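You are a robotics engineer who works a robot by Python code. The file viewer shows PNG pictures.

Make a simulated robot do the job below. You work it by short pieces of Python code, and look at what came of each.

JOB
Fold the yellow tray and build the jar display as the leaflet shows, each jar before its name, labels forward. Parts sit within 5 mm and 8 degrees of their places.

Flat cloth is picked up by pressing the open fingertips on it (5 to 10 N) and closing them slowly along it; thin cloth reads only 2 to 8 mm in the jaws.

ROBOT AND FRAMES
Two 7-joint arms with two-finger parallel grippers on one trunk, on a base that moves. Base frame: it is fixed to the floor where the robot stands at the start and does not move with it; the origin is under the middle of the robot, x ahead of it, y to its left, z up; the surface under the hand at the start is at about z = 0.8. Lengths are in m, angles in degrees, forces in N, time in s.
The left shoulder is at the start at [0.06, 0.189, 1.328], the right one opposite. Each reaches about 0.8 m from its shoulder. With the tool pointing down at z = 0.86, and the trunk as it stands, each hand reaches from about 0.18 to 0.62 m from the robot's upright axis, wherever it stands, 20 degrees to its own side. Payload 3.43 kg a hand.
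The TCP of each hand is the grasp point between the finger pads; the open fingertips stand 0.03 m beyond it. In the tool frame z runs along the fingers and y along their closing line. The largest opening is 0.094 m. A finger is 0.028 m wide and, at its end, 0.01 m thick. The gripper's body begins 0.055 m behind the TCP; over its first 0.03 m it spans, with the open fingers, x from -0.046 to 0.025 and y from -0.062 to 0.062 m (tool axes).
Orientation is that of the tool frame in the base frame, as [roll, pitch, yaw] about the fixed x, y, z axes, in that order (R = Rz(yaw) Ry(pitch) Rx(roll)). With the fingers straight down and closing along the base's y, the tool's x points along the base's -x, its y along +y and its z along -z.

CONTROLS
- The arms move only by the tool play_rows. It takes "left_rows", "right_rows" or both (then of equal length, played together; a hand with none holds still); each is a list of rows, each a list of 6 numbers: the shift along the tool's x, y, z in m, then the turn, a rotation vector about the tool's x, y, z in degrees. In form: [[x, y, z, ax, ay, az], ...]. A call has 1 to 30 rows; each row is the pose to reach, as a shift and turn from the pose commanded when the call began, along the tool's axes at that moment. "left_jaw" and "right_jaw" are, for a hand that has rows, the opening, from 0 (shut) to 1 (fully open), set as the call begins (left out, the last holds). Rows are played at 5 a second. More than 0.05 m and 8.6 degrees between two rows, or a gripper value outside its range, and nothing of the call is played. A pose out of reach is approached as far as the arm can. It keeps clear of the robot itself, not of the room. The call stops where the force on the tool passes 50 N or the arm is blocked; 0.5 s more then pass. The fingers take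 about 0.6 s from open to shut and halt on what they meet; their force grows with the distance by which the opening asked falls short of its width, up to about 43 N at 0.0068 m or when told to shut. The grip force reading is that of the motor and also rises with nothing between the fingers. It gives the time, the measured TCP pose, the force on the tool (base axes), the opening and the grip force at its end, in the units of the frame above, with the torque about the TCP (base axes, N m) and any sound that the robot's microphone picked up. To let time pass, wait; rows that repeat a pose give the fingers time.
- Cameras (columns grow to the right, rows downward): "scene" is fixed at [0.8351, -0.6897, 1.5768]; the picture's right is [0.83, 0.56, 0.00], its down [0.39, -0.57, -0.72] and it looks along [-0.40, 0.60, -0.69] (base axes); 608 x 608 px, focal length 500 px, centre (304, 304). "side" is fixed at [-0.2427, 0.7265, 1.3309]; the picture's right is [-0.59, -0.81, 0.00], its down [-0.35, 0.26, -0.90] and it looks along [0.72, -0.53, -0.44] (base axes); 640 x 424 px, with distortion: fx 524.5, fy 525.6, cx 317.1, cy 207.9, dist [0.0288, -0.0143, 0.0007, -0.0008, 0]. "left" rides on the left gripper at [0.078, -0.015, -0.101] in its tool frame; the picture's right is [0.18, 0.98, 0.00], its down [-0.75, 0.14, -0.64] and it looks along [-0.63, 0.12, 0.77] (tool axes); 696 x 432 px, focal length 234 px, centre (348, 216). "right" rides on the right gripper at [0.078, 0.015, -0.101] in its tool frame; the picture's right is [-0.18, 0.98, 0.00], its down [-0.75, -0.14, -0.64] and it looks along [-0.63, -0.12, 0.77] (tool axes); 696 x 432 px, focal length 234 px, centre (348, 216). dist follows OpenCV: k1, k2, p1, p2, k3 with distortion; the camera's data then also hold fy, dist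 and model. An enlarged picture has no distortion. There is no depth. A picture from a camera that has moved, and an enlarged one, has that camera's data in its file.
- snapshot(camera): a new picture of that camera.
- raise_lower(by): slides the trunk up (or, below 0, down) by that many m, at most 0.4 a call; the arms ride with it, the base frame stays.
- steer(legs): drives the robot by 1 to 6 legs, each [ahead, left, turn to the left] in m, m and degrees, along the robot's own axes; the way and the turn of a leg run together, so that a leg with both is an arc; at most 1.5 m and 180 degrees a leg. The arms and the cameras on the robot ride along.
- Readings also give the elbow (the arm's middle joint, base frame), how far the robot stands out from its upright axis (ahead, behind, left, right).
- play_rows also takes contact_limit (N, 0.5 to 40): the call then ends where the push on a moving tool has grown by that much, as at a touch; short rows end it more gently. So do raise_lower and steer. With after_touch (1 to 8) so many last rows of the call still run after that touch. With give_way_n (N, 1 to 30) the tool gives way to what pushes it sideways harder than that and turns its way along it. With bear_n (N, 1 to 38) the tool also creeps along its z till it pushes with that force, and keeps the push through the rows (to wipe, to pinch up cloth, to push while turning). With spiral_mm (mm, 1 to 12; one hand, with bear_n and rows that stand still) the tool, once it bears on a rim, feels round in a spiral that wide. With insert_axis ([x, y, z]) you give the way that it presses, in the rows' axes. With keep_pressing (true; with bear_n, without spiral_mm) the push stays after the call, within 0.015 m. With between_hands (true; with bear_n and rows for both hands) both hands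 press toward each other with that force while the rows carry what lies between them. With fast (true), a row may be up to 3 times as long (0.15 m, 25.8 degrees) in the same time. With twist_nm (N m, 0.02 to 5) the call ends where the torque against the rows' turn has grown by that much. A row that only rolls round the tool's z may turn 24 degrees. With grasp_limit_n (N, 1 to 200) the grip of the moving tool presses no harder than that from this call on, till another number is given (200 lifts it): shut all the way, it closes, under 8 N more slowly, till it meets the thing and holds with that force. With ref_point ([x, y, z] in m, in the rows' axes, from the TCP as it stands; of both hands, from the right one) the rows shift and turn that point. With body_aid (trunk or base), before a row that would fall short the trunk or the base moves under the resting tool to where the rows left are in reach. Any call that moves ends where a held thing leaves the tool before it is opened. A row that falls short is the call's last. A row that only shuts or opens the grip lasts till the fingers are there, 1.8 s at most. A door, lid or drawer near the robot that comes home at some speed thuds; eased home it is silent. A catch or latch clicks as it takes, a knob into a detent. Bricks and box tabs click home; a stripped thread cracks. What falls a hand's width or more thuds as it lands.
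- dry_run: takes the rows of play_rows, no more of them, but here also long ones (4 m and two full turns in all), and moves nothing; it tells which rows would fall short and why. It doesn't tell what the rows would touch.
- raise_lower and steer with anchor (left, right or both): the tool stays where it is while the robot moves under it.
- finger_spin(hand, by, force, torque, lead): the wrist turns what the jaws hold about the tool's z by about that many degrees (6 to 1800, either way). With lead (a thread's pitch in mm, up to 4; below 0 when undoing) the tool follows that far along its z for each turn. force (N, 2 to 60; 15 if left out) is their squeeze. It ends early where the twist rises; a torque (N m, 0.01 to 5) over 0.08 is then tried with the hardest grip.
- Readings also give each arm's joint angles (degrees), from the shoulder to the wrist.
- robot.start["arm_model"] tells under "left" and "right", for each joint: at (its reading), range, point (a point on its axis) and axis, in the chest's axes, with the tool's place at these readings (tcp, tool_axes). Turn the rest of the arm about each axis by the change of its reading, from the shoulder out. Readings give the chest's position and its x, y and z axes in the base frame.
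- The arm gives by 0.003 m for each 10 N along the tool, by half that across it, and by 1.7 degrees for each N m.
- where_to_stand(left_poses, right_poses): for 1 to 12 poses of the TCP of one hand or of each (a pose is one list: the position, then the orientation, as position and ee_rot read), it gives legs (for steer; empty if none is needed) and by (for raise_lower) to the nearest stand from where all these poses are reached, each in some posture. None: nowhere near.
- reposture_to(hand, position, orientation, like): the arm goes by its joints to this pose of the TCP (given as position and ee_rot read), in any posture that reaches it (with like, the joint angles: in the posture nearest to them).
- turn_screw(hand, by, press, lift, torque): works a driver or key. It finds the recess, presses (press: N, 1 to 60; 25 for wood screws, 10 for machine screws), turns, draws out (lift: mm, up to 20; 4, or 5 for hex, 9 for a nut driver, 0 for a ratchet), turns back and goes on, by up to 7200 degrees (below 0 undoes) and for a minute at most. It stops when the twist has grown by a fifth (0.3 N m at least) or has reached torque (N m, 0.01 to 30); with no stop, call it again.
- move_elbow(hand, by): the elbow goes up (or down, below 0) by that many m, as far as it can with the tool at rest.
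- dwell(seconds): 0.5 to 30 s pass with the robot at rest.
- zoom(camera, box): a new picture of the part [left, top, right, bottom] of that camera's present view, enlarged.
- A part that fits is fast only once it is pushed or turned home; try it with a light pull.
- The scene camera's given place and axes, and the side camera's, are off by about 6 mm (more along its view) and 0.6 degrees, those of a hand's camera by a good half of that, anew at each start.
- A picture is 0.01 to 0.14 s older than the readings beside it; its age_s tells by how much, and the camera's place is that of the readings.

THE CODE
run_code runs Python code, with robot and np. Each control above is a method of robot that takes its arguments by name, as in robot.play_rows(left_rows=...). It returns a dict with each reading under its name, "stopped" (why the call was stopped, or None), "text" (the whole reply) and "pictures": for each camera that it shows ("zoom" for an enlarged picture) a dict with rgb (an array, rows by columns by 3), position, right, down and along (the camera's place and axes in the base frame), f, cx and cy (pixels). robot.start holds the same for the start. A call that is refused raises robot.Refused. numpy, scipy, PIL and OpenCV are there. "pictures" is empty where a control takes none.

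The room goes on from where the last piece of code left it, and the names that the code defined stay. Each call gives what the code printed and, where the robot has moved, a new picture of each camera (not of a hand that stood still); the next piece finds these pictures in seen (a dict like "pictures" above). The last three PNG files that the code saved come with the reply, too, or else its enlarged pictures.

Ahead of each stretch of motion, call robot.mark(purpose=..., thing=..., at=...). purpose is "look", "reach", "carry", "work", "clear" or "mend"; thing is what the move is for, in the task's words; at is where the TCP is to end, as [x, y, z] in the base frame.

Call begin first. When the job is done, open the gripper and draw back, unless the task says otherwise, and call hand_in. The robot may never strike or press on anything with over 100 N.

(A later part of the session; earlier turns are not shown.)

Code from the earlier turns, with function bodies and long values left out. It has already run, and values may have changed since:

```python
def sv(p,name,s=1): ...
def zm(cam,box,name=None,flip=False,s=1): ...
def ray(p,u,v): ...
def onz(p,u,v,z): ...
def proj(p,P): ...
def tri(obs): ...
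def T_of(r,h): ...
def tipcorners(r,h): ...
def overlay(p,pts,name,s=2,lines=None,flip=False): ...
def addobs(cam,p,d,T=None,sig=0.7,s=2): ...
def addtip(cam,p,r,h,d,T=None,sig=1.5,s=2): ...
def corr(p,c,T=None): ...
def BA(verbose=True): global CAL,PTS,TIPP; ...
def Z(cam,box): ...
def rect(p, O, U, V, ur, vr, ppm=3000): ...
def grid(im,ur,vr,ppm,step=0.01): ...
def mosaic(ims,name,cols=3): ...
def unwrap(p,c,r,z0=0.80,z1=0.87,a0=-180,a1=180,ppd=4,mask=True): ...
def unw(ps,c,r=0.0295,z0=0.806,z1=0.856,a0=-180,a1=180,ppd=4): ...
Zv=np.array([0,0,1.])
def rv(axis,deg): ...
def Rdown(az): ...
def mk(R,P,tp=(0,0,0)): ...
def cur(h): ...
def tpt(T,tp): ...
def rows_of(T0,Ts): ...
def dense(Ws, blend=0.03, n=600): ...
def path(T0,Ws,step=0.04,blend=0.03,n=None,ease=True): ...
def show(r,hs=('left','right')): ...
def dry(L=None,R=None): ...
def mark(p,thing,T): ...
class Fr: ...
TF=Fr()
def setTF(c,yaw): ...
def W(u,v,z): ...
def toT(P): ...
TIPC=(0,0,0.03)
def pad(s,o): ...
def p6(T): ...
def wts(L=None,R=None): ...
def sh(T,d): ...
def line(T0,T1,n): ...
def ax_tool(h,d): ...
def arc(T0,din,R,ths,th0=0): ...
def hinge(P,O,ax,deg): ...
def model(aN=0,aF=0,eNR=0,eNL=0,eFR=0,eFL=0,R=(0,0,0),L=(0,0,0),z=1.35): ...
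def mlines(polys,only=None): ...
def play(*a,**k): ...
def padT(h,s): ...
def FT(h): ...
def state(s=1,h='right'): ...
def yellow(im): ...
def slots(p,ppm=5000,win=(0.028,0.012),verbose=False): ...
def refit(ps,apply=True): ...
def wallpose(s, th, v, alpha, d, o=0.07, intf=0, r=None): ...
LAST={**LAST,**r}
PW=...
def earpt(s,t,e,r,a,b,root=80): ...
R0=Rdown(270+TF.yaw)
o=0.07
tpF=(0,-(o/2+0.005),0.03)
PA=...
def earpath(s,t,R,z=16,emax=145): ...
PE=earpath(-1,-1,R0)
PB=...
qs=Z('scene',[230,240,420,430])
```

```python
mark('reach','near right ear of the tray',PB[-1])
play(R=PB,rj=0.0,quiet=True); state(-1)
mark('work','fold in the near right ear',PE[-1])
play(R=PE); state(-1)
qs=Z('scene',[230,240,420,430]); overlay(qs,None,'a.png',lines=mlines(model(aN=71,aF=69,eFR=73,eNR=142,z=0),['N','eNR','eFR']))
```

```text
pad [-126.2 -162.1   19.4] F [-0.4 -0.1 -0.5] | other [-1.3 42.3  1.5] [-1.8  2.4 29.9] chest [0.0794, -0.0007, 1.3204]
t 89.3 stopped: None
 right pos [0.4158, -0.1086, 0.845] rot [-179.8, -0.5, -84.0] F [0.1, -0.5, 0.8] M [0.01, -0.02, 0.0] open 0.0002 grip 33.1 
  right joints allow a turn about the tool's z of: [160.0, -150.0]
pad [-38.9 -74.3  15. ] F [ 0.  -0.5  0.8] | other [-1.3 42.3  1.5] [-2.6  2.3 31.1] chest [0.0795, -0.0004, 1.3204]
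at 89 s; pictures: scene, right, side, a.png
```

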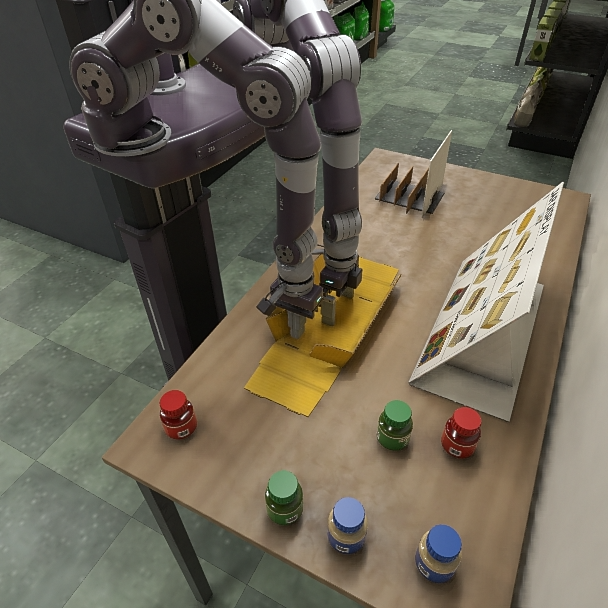

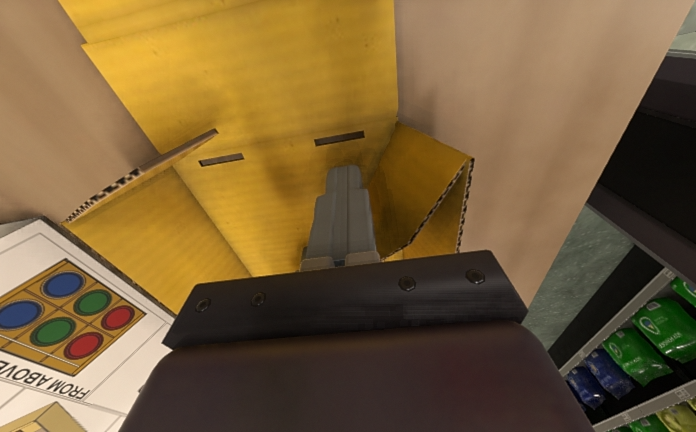

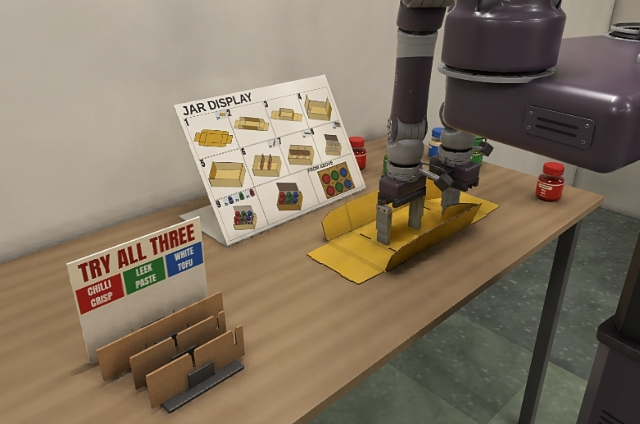

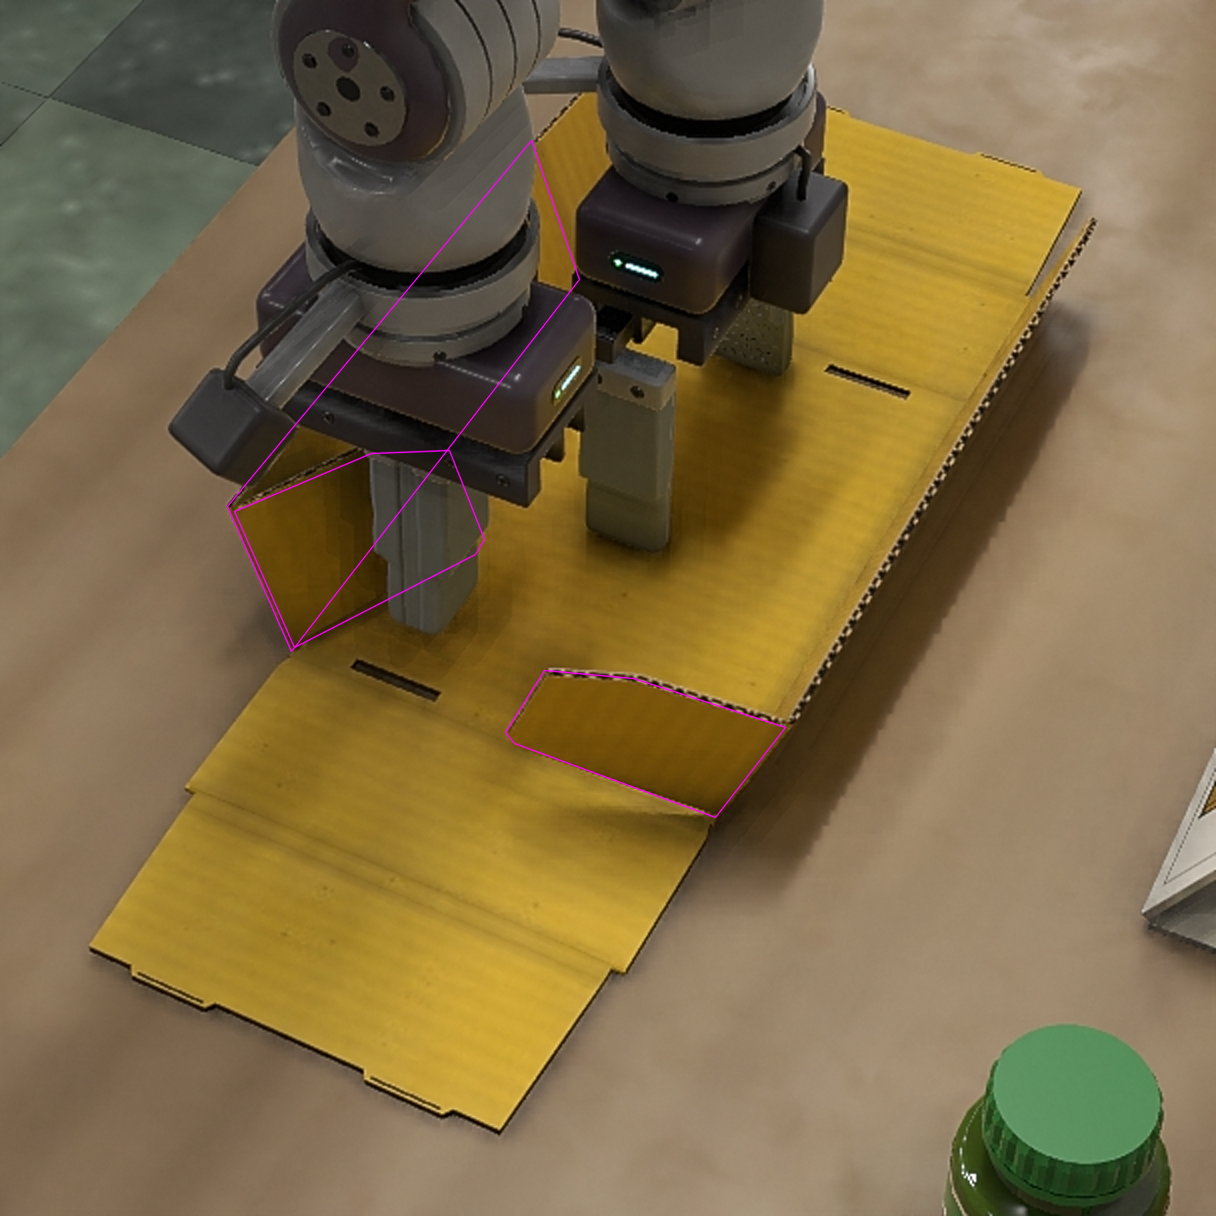

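```python
P=[mk(R0,W(*p),TIPC) for p in[(-33,-81,15),(-20,-86,14),(-4,-85,12),(6,-80,10),(6,-78,8)]]
TH=mk(R0,W(2,-78,3),TIPC)
dry(None,P+[TH])
mark('reach','hold the tray base down',TH)
play(R=P,quiet=True); state()
play(R=line(cur('right'),mk(R0,W(2,-78,6),TIPC),3),rj=0.06,quiet=True); state()
mark('work','hold the tray base down',TH)
play(R=[TH]*7,bear_n=32,keep_pressing=True); state()
qs=Z('scene',[230,240,420,430]); qd=Z('side',[300,170,515,300]); refit([qs,qd],apply=False)
overlay(qs,None,'a.png',lines=mlines(model(aN=71,aF=69,eFR=73,eNR=73,z=0)))
```

```text
every row is in reach
pad [  4.5 -81.    8. ] F [ 0.5 -0.3 -0.5] | other [-1.3 42.3  1.5] [-3.1  0.9 30.5] chest [0.0796, -0.0002, 1.32]
pad [-27.1 -76.2   6. ] F [-0.1  0.2  0. ] | other [-1.3 42.3  1.5] [-3.1  1.1 30.1] chest [0.0797, -0.0003, 1.32]
t 93.1 stopped: None
 right pos [0.4566, -0.1076, 0.8328] rot [-179.9, -0.1, -84.0] F [-3.5, 2.3, 32.4] M [0.11, 0.22, 0.01] open 0.06 grip 0.0 
  right joints allow a turn about the tool's z of: [360.0, -250.0]
pad [-28.4 -77.4   2.7] F [-3.2  2.6 32.4] | other [-1.2 42.2  1.5] [-1.5  0.3 30.8] chest [0.0758, 0.0001, 1.3213]
{'sLF': [-0.3, -0.1]}
{'sLF': [0.1, 0.7]}
shift [-0.121   0.3468] turn 0.0
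at 93 s; pictures: scene, right, side, a.png
```

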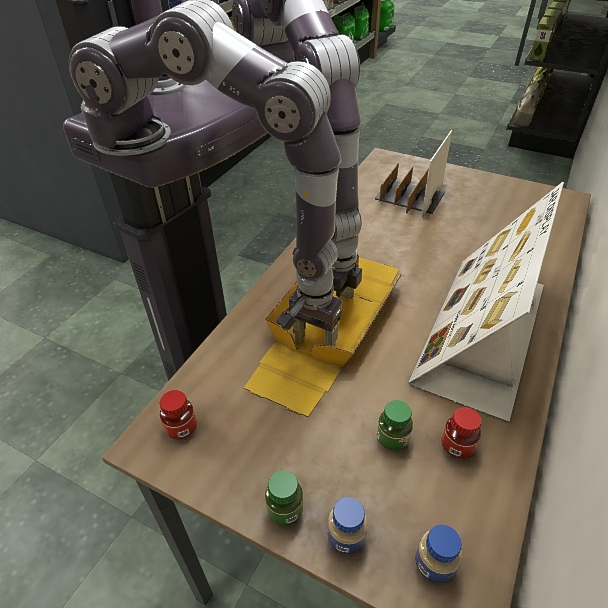

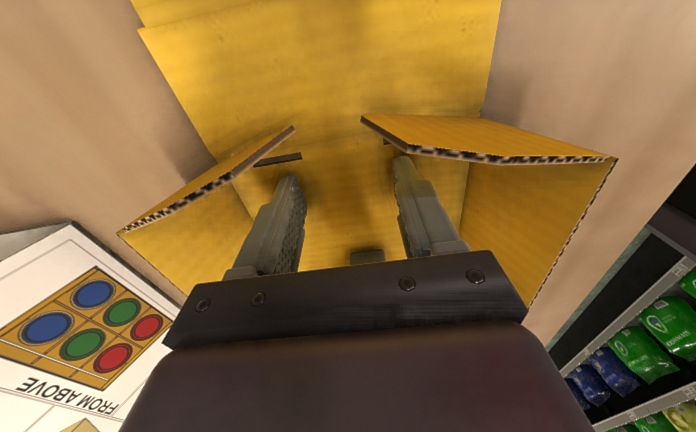

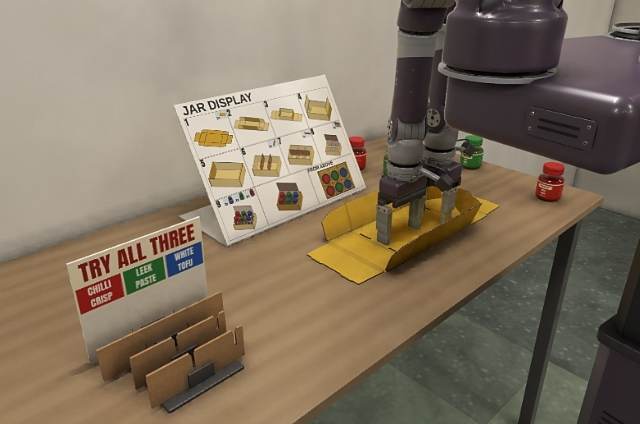

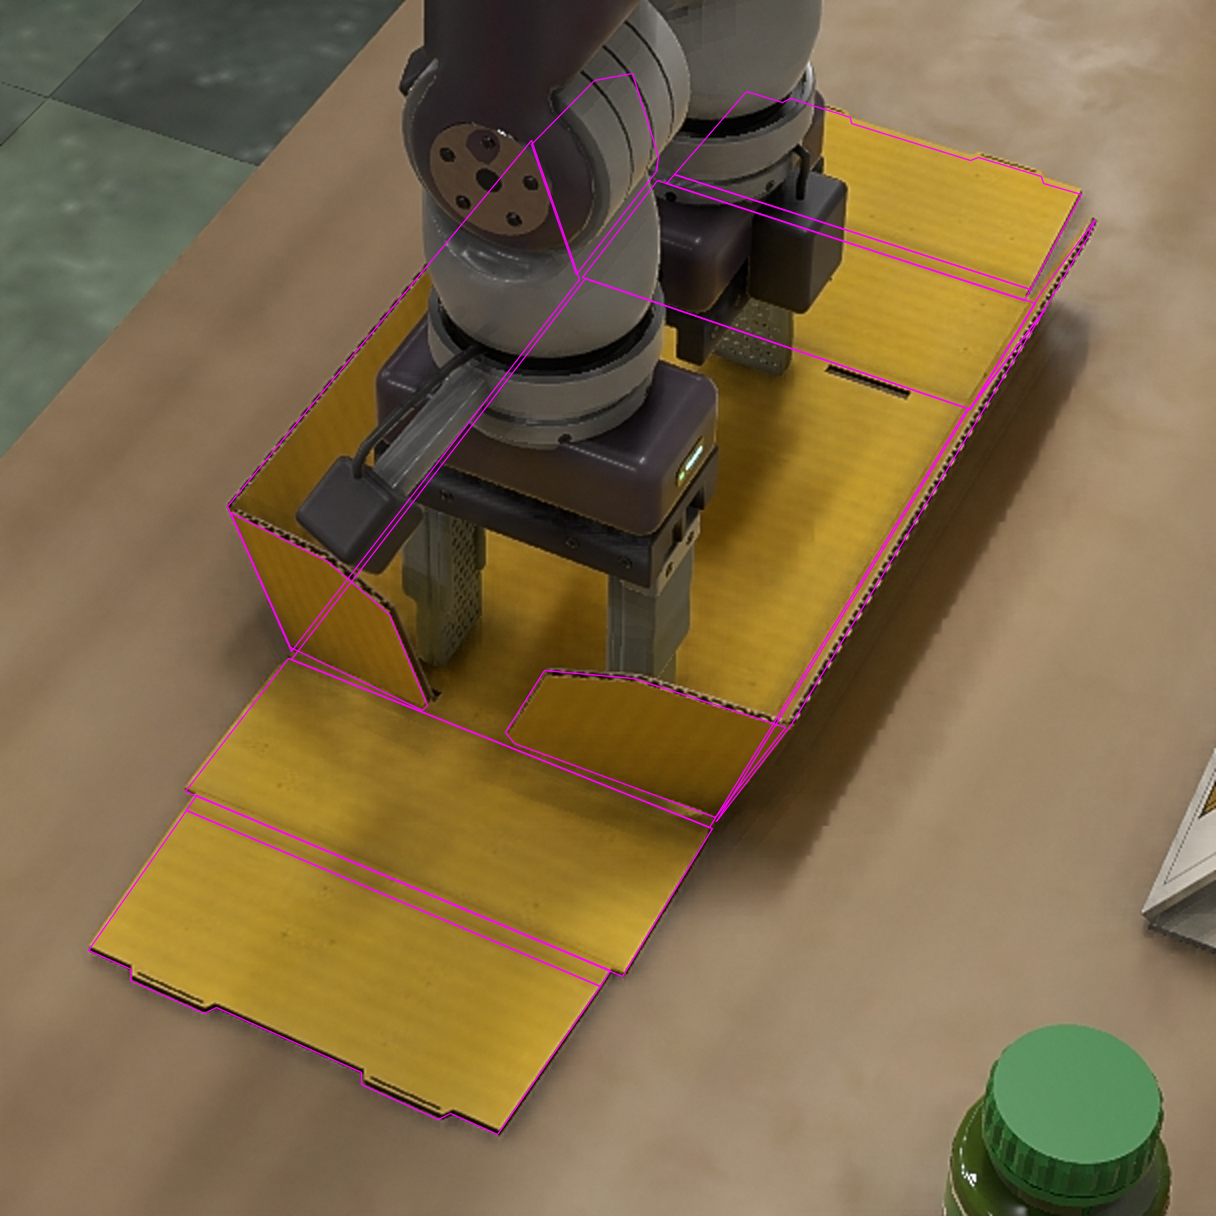

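```python
RH=Rdown(180+TF.yaw)
def earpathL(s,z=16,emax=145):
    return [mk(RH,W(*earpt(s,1,e,r,14,b),z),TIPC) for e,r,b in[(-8,55,18),(8,54,18),(26,52,18),(46,50,17),(66,48,14),(86,46,10),(104,46,10),(120,47,10),(134,47,10),(emax,47,10),(emax,47,10)]]
PA=path(cur('left'),[mk(RH,W(*p),TIPC) for p in[(-1,44,27),(-15,130,27),(-65,208,27),(-122,205,27),(-120,165,27)]],step=0.036,blend=0.03)
PE=earpathL(-1)
for T in PA+PE: print(toT(tpt(T,TIPC)),end=' ')
dry(PA+PE,None)
mark('reach','near left ear of the tray',PA[-1])
play(L=PA,lj=0.0,quiet=True); state(1,'left')
mark('work','fold in the near left ear',PE[-1])
play(L=PE); state(1,'left')
qd=Z('side',[300,170,515,300]); overlay(qd,None,'a.png',lines=mlines(model(aN=71,aF=69,eFR=73,eNR=73,eNL=142,z=0),['N','eNL','F','eFL']))
```

```text
[-1.1 43.1 14.6] [-3.2 57.7 27. ] [-8.5 90.2 27. ] [-15.4 122.   27. ] [-28.8 151.4  27. ] [-46.5 179.1  27. ] [-67.1 201.   27. ] [-96.3 206.4  27. ] [-119.5  195.9   27. ] [-120.5  174.8   27. ] [-120.  165.   27.] [-105.2  157.    16. ] [-90.  160.9  16. ] [-76.8 161.3  16. ] [-60.2 156.5  16. ] [-44.2 142.6  16. ] [-35.  120.5  16. ] [-31.9 107.9  16. ] [-30.8  96.2  16. ] [-33.5  85.5  16. ] [-37.8  77.1  16. ] [-37.8  77.1  16. ] every row is in reach
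pad [-122.1  167.7   18.7] F [-0.2  0.1  0.7] | other [  1.8 -77.3   2.8] [-6.   1.9 34.5] chest [0.0776, 0.0011, 1.3281]
t 98.7 stopped: None
 left pos [0.402, 0.0406, 0.8462] rot [179.8, 0.0, -174.5] F [-0.2, 0.6, 0.5] M [-0.01, -0.02, 0.03] open 0.0 grip 26.5 
  left joints allow a turn about the tool's z of: [360.0, -300.0]
pad [-37.5  75.9  16.2] F [-0.1  0.6  0.5] | other [  1.9 -77.4   2.8] [-5.7  1.6 31.7] chest [0.0779, 0.0007, 1.3281]
at 99 s; pictures: scene, left, side, a.png
```

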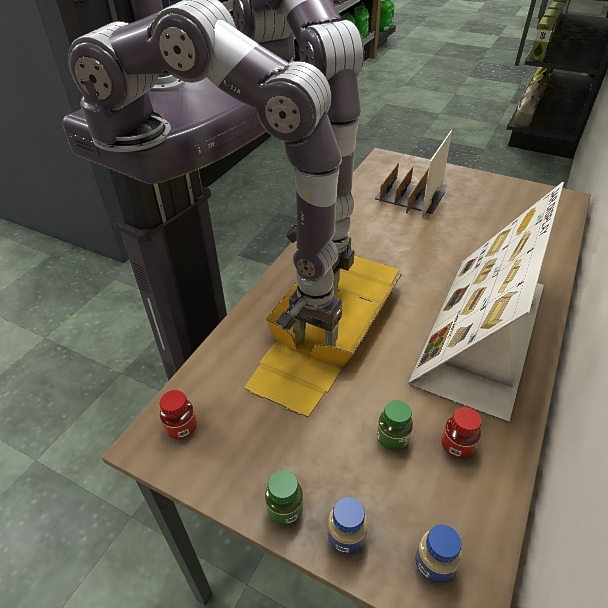

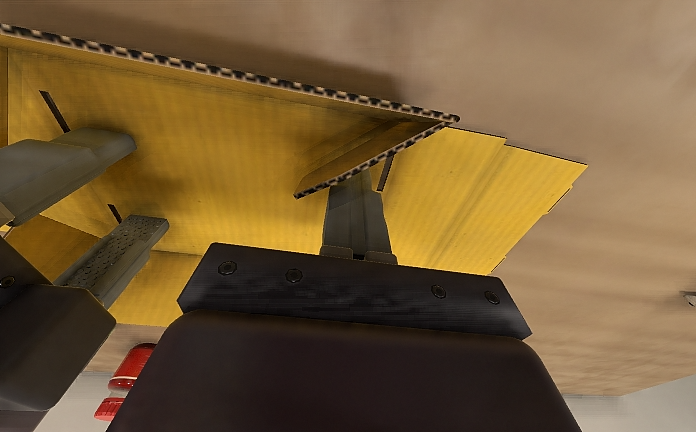

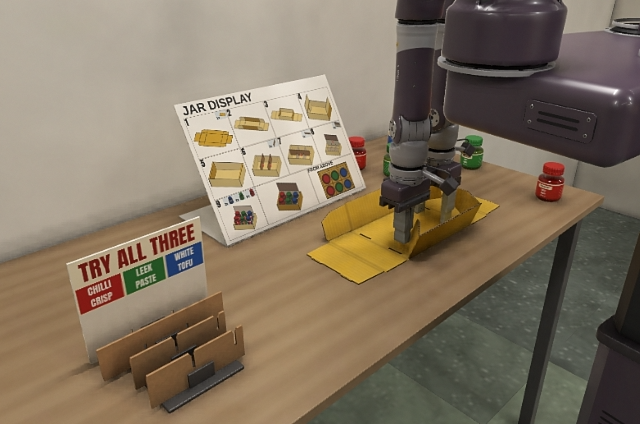

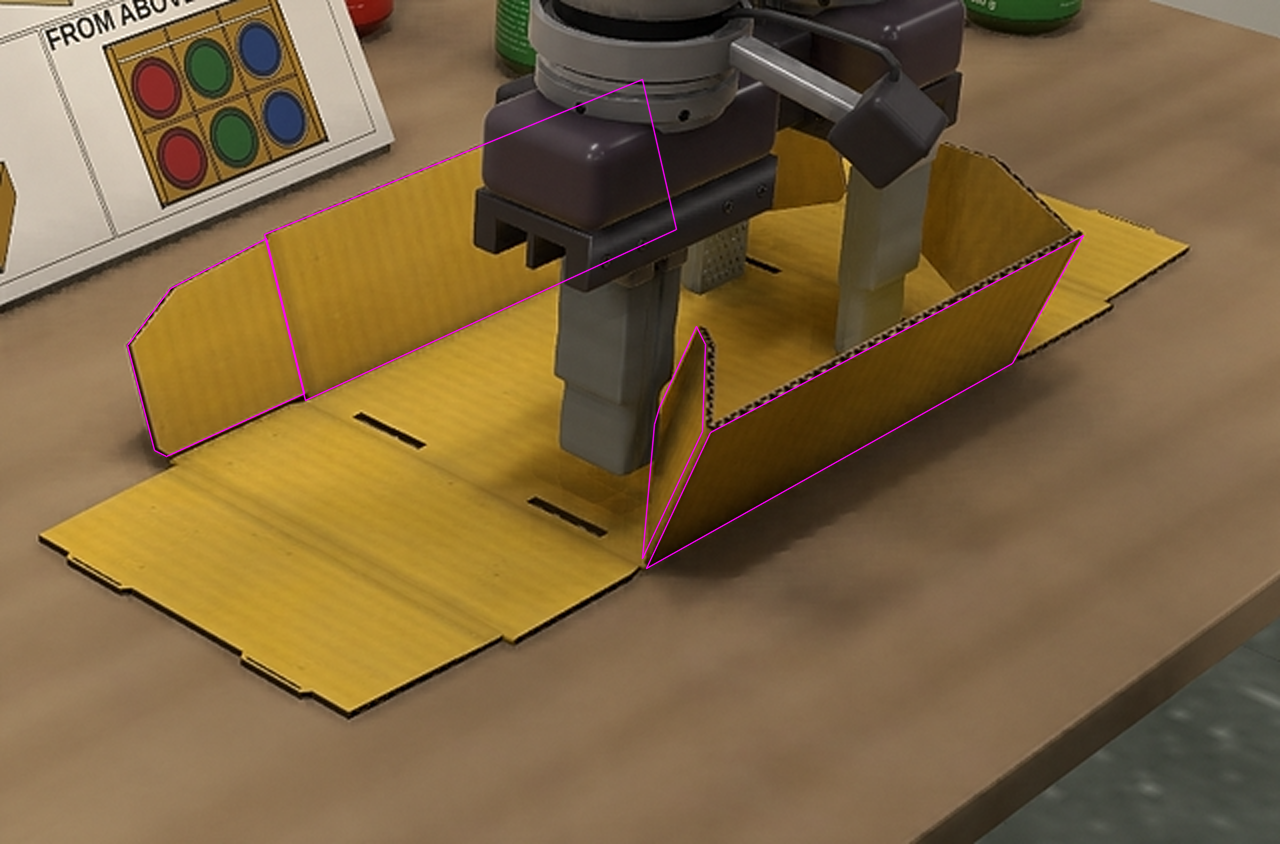

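```python
PA=path(cur('left'),[mk(RH,W(*p),TIPC) for p in[(-30,98,16),(-36,150,16),(60,208,16),(123,205,16),(121,165,16)]],step=0.034,blend=0.028)
PE=earpathL(1)
dry(PA+PE,None)
mark('reach','far left ear of the tray',PA[-1])
play(L=PA,quiet=True); state(1,'left')
mark('work','fold in the far left ear',PE[-1])
play(L=PE); state(1,'left')
qd=Z('side',[300,170,515,300]); overlay(qd,None,'a.png',lines=mlines(model(aN=71,aF=69,eFR=73,eNR=73,eNL=73,eFL=142,z=0),['N','eNL','F','eFL','wL','fL']))
```

```text
every row is in reach
pad [119.2 166.6  14.6] F [-0.2  0.   0.1] | other [  2.  -77.4   2.8] [-5.8  1.  31.3] chest [0.0785, 0.0012, 1.3202]
t 104.9 stopped: None
 left pos [0.4797, 0.0488, 0.8481] rot [-180.0, -0.1, -174.0] F [-0.8, 1.2, -0.4] M [0.04, -0.02, -0.03] open 0.0 grip 26.2 
  left joints allow a turn about the tool's z of: [210.0, -150.0]
pad [40.6 75.9 18.1] F [-0.7  1.3 -0.4] | other [  2.1 -77.4   2.8] [-5.3  2.2 30.5] chest [0.0778, 0.0001, 1.3197]
at 105 s; pictures: scene, left, side, a.png
```

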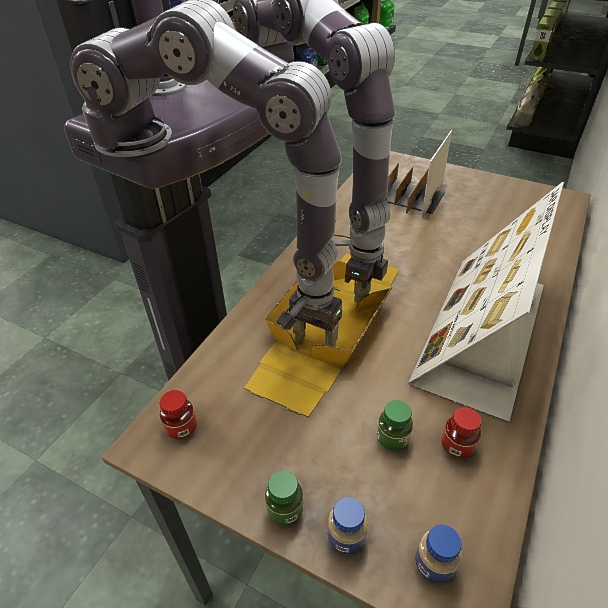

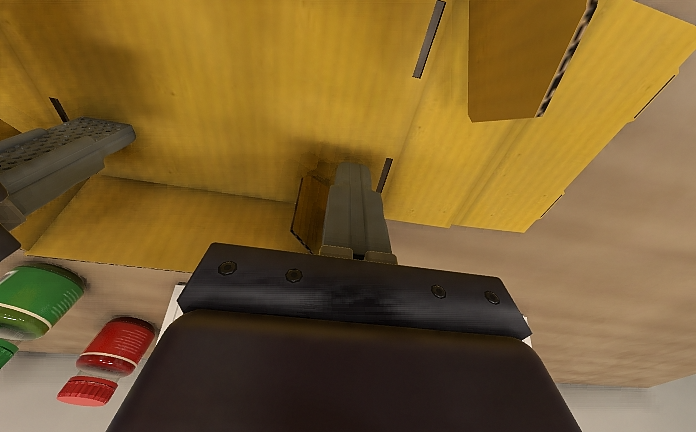

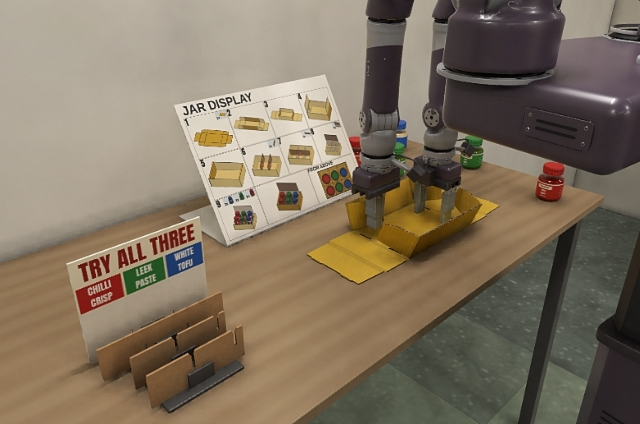

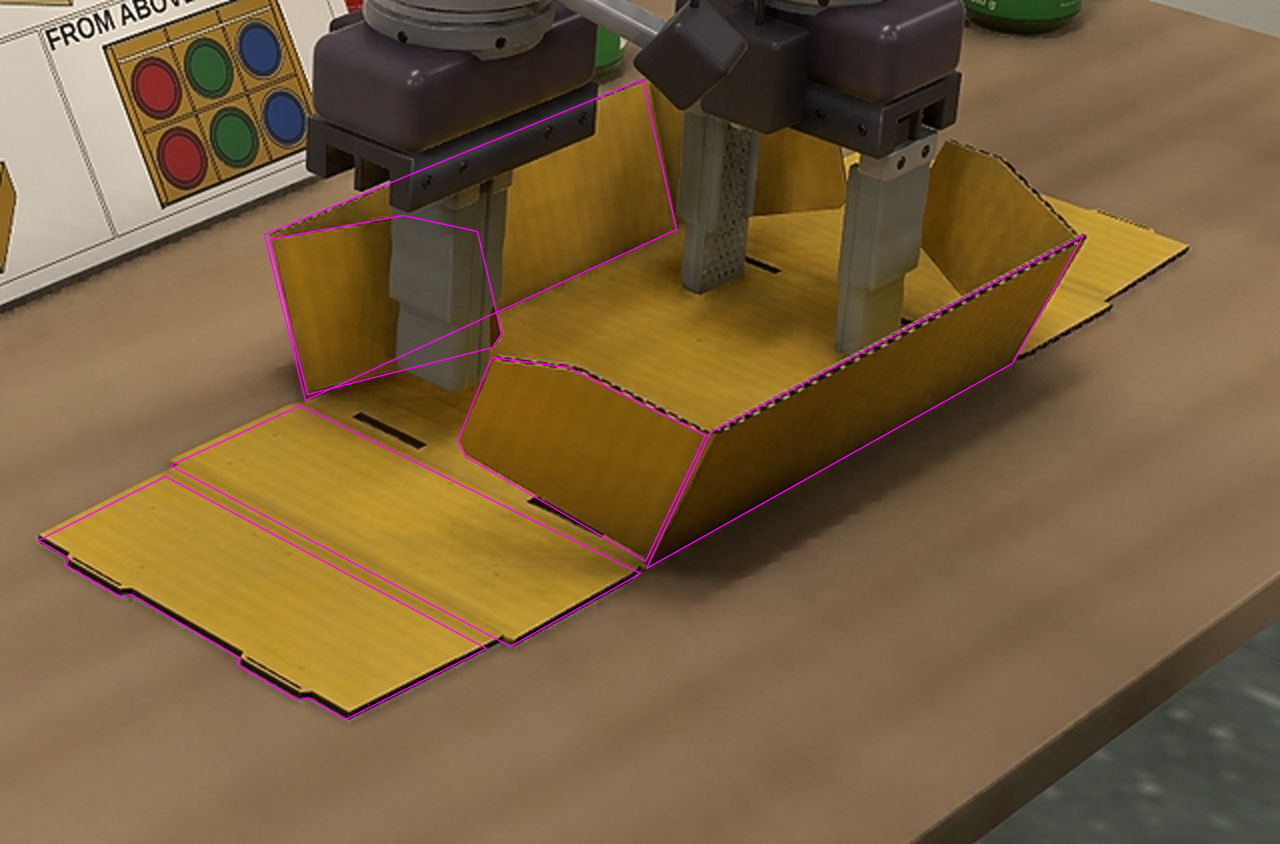

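```python
o=0.07
PA=[mk(RH,W(*p),TIPC) for p in[(35,84,17),(31,104,16),(34,130,16),(30,158,16),(18,180,16)]]
RL=rv(TF.U,-4.2)@RH
Ta=mk(RL,W(0,244,4),pad(1,o)); print(toT(tpt(Ta,pad(-1,o))))
mark('reach','left end wall of the tray',Ta)
play(L=PA,quiet=True)
PB=path(cur('left'),[mk(RL,W(0,246,15),pad(1,o)),Ta],step=0.015,blend=0.01)
play(L=PB,lj=o,quiet=True); state(1,'left')
qd=Z('side',[300,170,515,300]); overlay(qd,None,'a.png',lines=mlines(model(aN=71,aF=69,eFR=73,eNR=73,eNL=73,eFL=73,z=2.7),['N','eNL','F','eFL','wL','fL']))
T0=cur('left'); T2=sh(T0,-Zv*0.008)
play(L=line(T0,T2,10),contact_limit=4,quiet=True); print(LAST['stopped']); state(1,'left')
T0=cur('left'); T2=sh(T0,-TF.V*0.003-Zv*0.001)
play(L=line(T0,T2,2)+[T2]*5,bear_n=5,insert_axis=ax_tool('left',-TF.V)); state(1,'left')
qa=Z('side',[305,245,365,285]); ra=Z('left',[385,155,463,203]); mosaic([qa['rgb'],ra['rgb']],'b.png',cols=2)
```

```text
[ -0.  174.2   9.1]
pad [  2.1 244.5   1.5] F [ 0.4 -0.2  0.1] | other [  1.8 -77.    2.3] [-5.1  0.3 30.8] chest [0.0779, 0.0006, 1.3197]
stopped in row 4 (left hand): the force on the tool changed by as much as was asked; the commanded pose now lies on the row's line, as far along as the tool got
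pad [  1.3 245.3   0.8] F [-0.2  0.6  0.5] | other [  1.8 -77.    2.3] [-4.9  1.1 30.8] chest [0.0779, 0.0006, 1.3197]
t 110.8 stopped: None
 left pos [0.4278, 0.1745, 0.8343] rot [-176.1, 0.1, -174.1] F [-0.6, 3.6, 4.8] M [0.31, 0.08, -0.06] open 0.0706 grip 1.8 
  left joints allow a turn about the tool's z of: [340.0, -150.0]
pad [  2.  239.5   2. ] F [-0.2  3.6  4.8] | other [  1.8 -77.1   2.3] [-4.5 -0.  30.5] chest [0.0786, 0.0009, 1.3179]
at 111 s; pictures: scene, left, side, a.png, b.png
```

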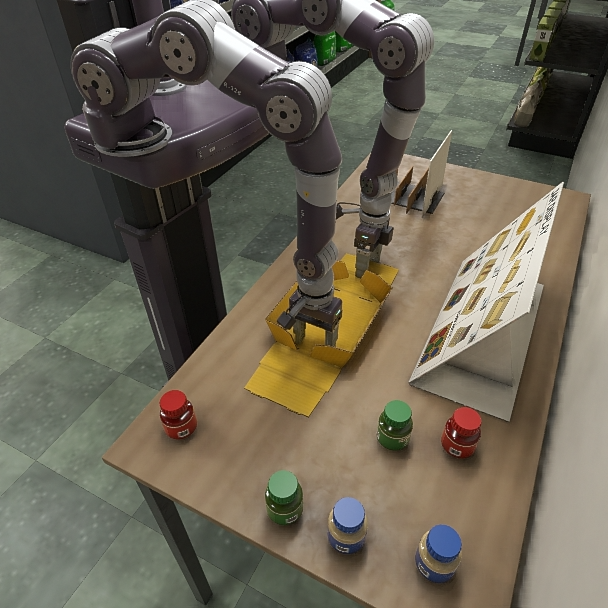

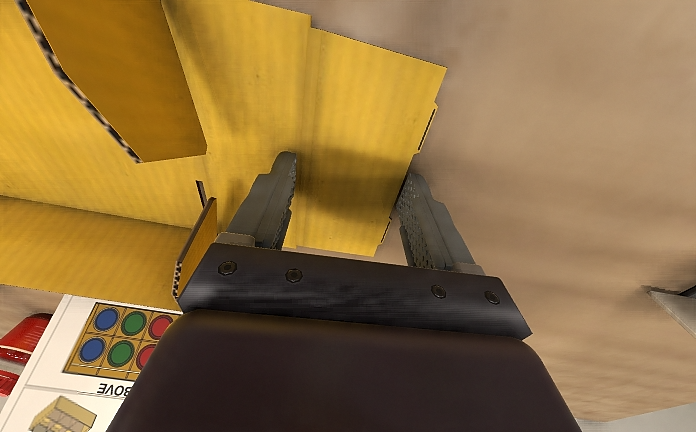

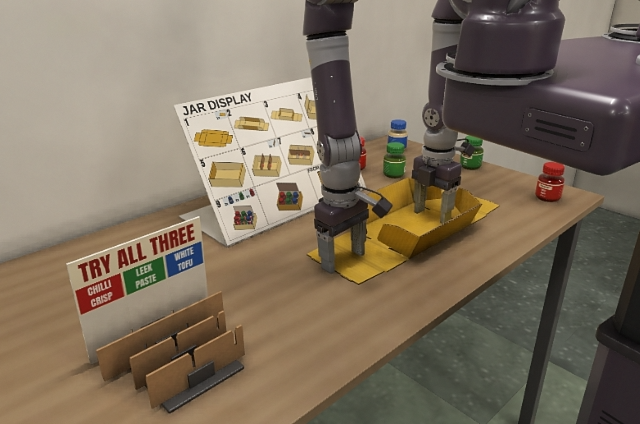

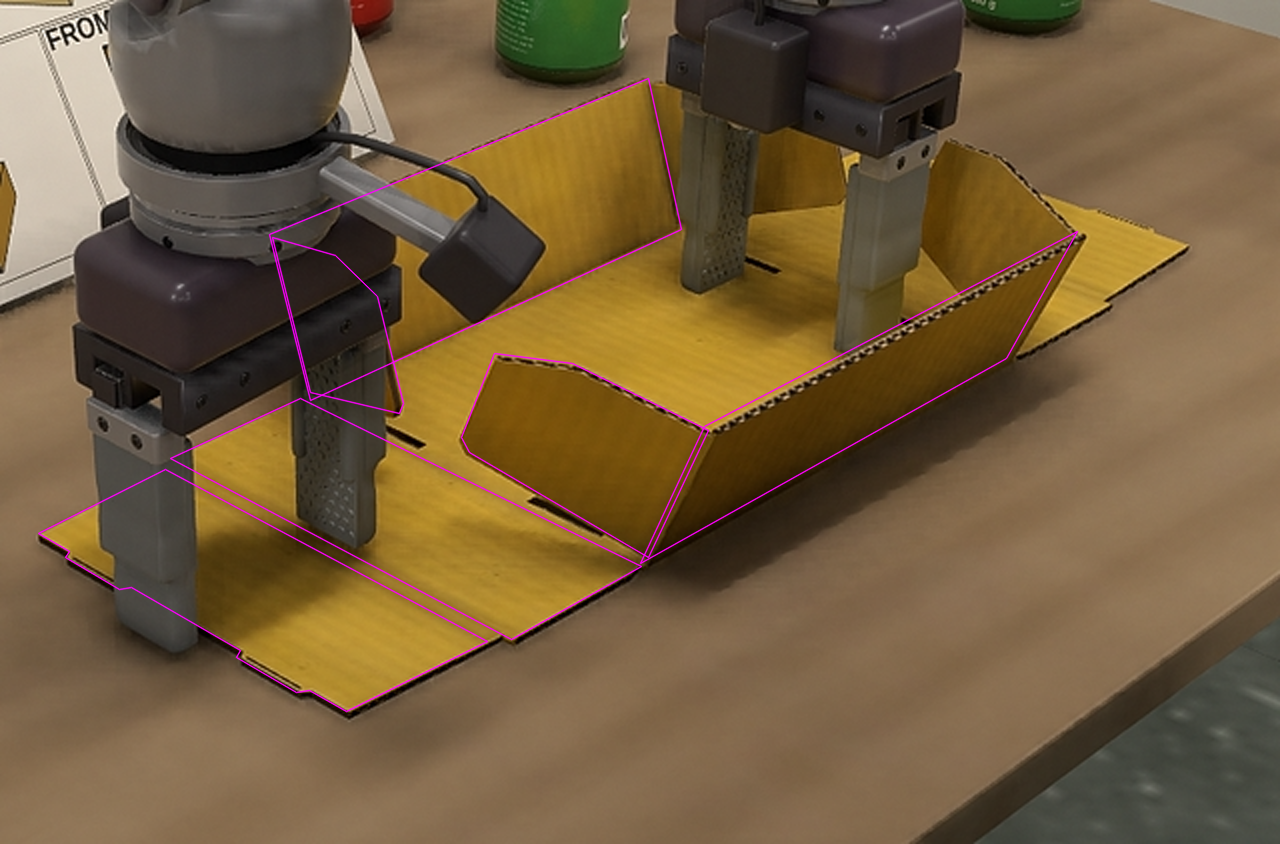

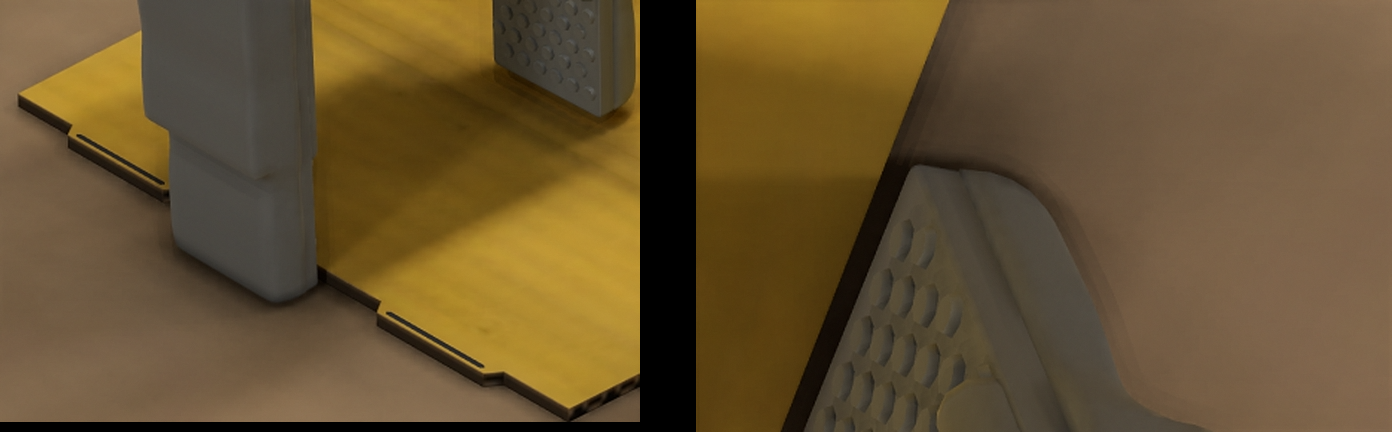

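```python
T0=cur('left'); T2=sh(T0,-TF.V*0.0028+Zv*0.0016)
mark('reach','left end wall of the tray',T2)
play(L=line(T0,T2,3)+[T2]); state(1,'left')
qa=Z('side',[305,245,365,285]); ra=Z('left',[385,155,463,203]); mosaic([qa['rgb'],ra['rgb']],'b.png',cols=2)
```

```text
t 111.9 stopped: None
 left pos [0.4273, 0.1739, 0.8338] rot [-175.7, 0.2, -174.1] F [1.0, 3.3, 0.4] M [0.16, -0.04, -0.04] open 0.0709 grip 0.6 
  left joints allow a turn about the tool's z of: [340.0, -150.0]
pad [  1.5 238.9   1.2] F [1.3 3.2 0.4] | other [  1.9 -77.1   2.3] [-5.8 -0.4 30.8] chest [0.079, 0.0009, 1.3179]
at 112 s; pictures: scene, side, b.png
```

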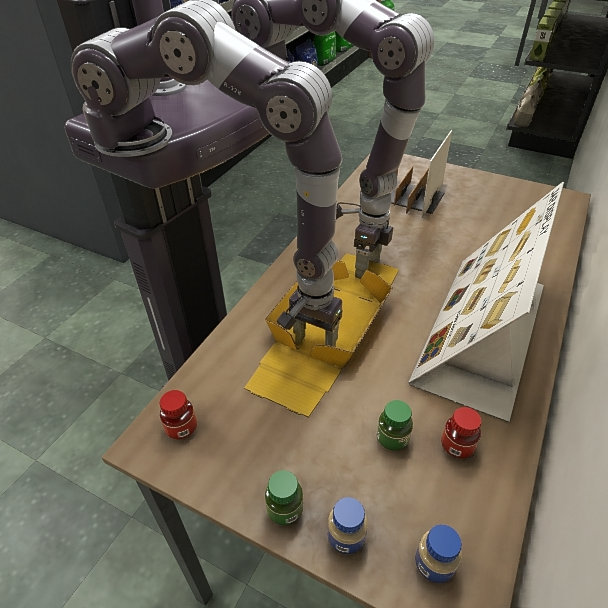

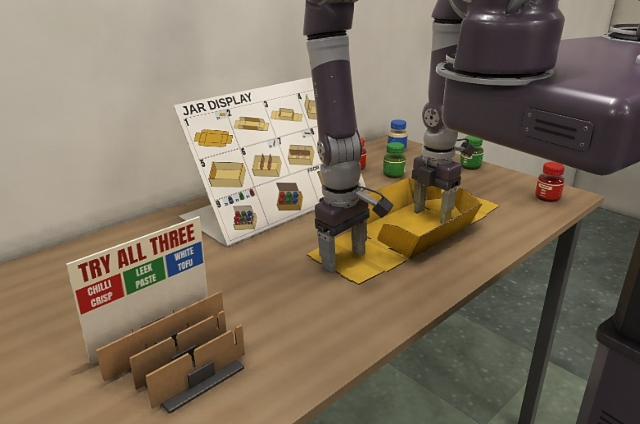

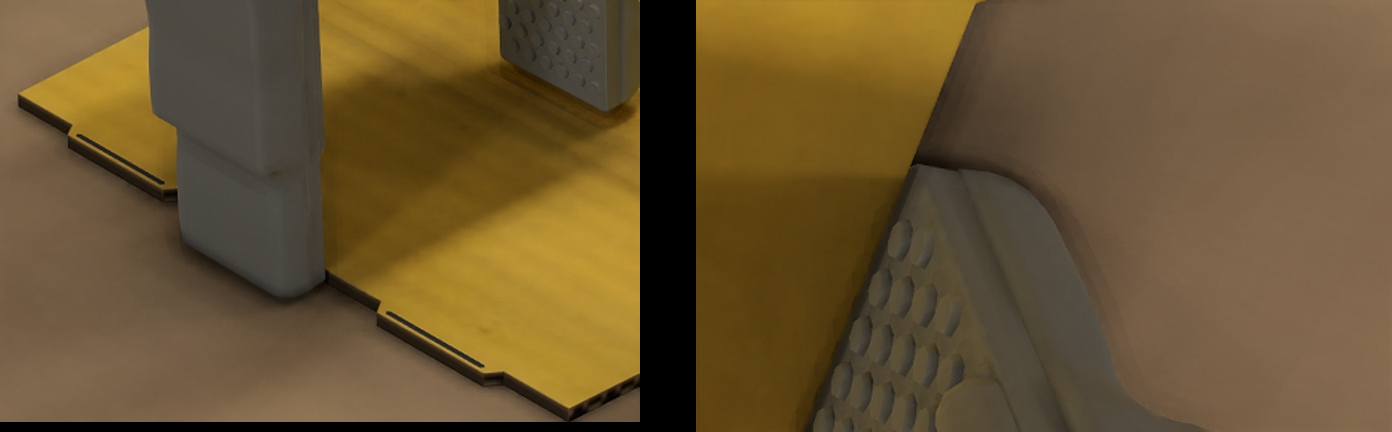

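```python
T0=cur('left'); TLs=T0.copy()
def endarc(T0,din,th,shr,R=131.):
    t=np.radians(th); return sh(T0,(din*(R-(R-shr)*np.cos(t))+Zv*(R-shr)*np.sin(t))/1000)
P=[endarc(T0,-TF.V,th,s) for th,s in[(0,1.4),(1.2,1.5),(3.5,1.7),(6.5,2.1),(10,2.8),(13,3.4),(16,3.9)]]
mark('work','fold up the left end wall',P[-1])
play(L=P); state(1,'left')
qd=Z('side',[290,200,440,300]); overlay(qd,None,'a.png',lines=mlines(model(L=(10,6,6),z=2.7),['wL','fL']))
rb=Z('left',[385,155,463,203]); mosaic([ra['rgb'],rb['rgb']],'b.png',cols=2)
```

```text
t 113.8 stopped: None
 left pos [0.4279, 0.1632, 0.8695] rot [-175.7, 0.2, -174.1] F [0.2, -0.3, -0.2] M [-0.02, 0.02, 0.0] open 0.0702 grip 0.1 
  left joints allow a turn about the tool's z of: [340.0, -150.0]
pad [  1.  227.8  37. ] F [ 0.2 -0.3 -0.2] | other [  1.9 -77.2   2.3] [-4.3  1.  30.6] chest [0.0782, 0.0008, 1.3188]
at 114 s; pictures: scene, left, side, a.png, b.png
```

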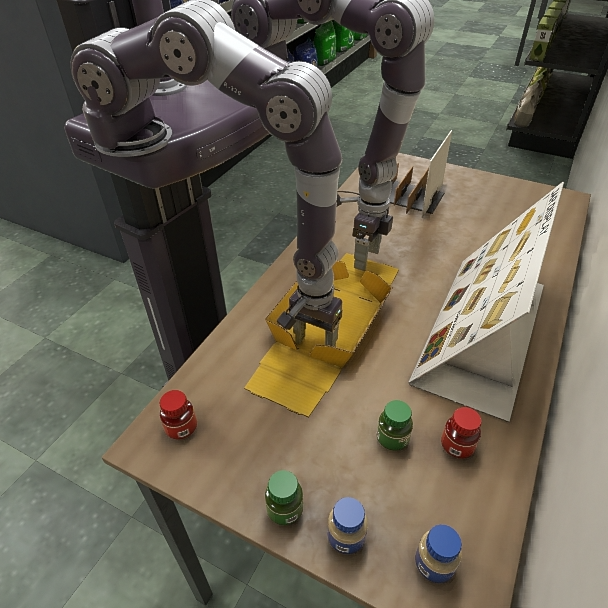

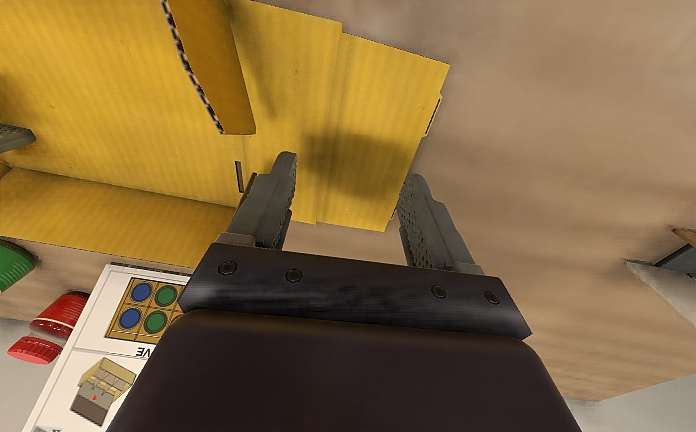

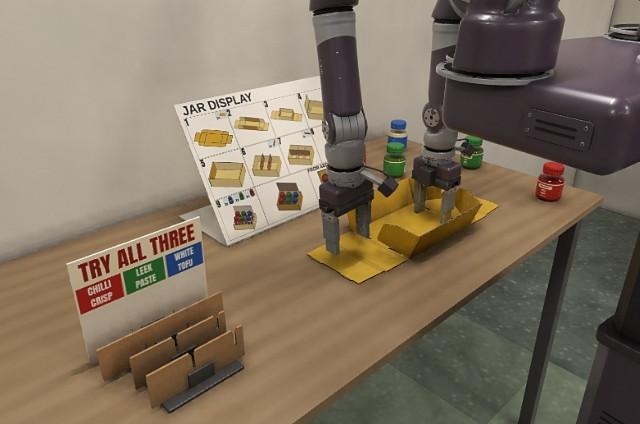

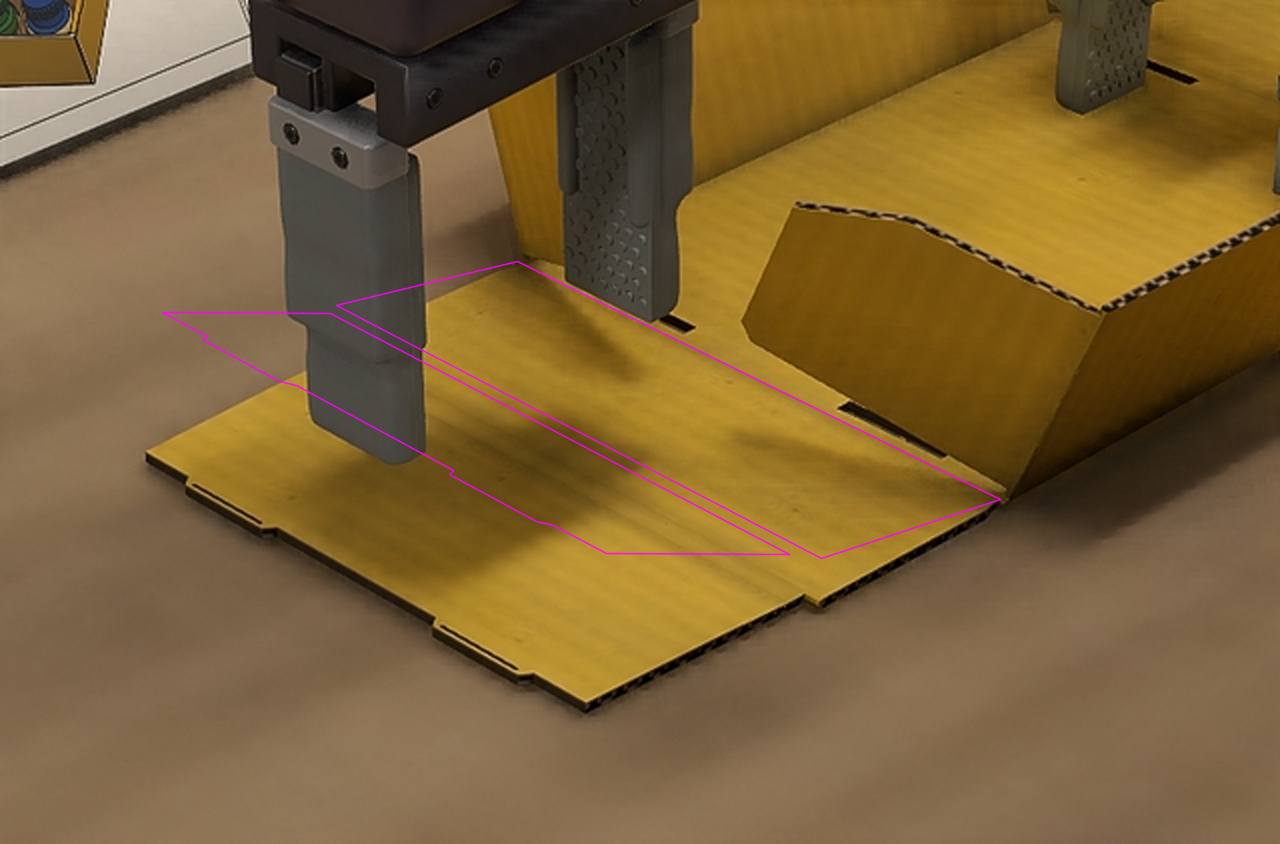

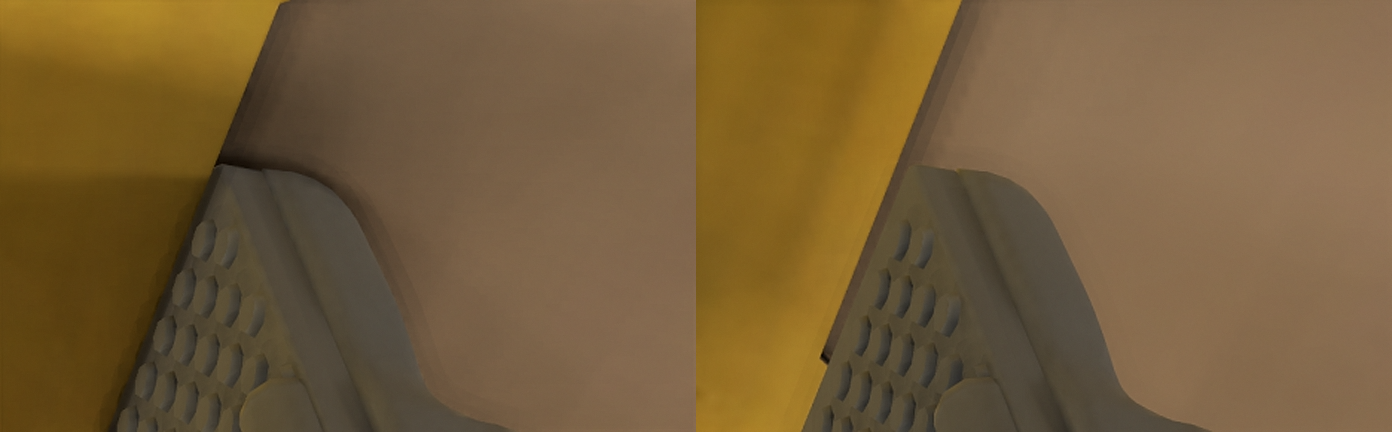

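```python
o=0.07
cA=(0.014,o/2,0.03); cB=(-0.014,o/2,0.03)
Ry=lambda g: rv([0,1,0],g)
RLy=rv(Zv,3)@rv(TF.U,-4.2)@RH
Ta=mk(RLy,W(-14,243.5,4),cA)
P=path(cur('left'),[mk(RLy,W(-14,245,20),cA),Ta],step=0.018,blend=0.012)
mark('mend','left end wall of the tray',Ta)
play(L=P,quiet=True); state(1,'left')
T0=cur('left'); T2=sh(T0,-Zv*0.008)
play(L=line(T0,T2,10),contact_limit=4,quiet=True); print(LAST['stopped']); state(1,'left')
T0=cur('left'); T2=sh(T0,-TF.V*0.004+Zv*0.0002)
play(L=line(T0,T2,2)+[T2]*5,bear_n=5.5,insert_axis=ax_tool('left',-TF.V)); state(1,'left')
qa=Z('side',[305,245,365,285]); ra=Z('left',[375,155,453,215]); mosaic([qa['rgb'],ra['rgb']],'b.png',cols=2)
```

```text
pad [  0.5 244.6   2.6] F [-0.3 -0.3  0.3] | other [  1.9 -77.2   2.3] [-5.2  0.6 30.8] chest [0.0784, 0.0012, 1.3189]
stopped in row 7 (left hand): the force on the tool changed by as much as was asked; the commanded pose now lies on the row's line, as far along as the tool got
pad [  0.8 245.1   0.6] F [-0.1  0.9  0.8] | other [  2.  -77.2   2.3] [-4.   1.5 31. ] chest [0.0783, 0.0012, 1.3189]
t 118.5 stopped: None
 left pos [0.4286, 0.1747, 0.8337] rot [-176.0, -0.2, -171.2] F [-0.2, 2.9, 0.7] M [0.13, 0.0, -0.08] open 0.0707 grip 1.7 
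  left joints allow a turn about the tool's z of: [340.0, -140.0]
pad [  1.  239.5   1.3] F [0.1 2.9 0.7] | other [  2.  -77.2   2.3] [-4.7 -1.2 30.8] chest [0.079, 0.0016, 1.3191]
at 119 s; pictures: scene, left, side, b.png
```

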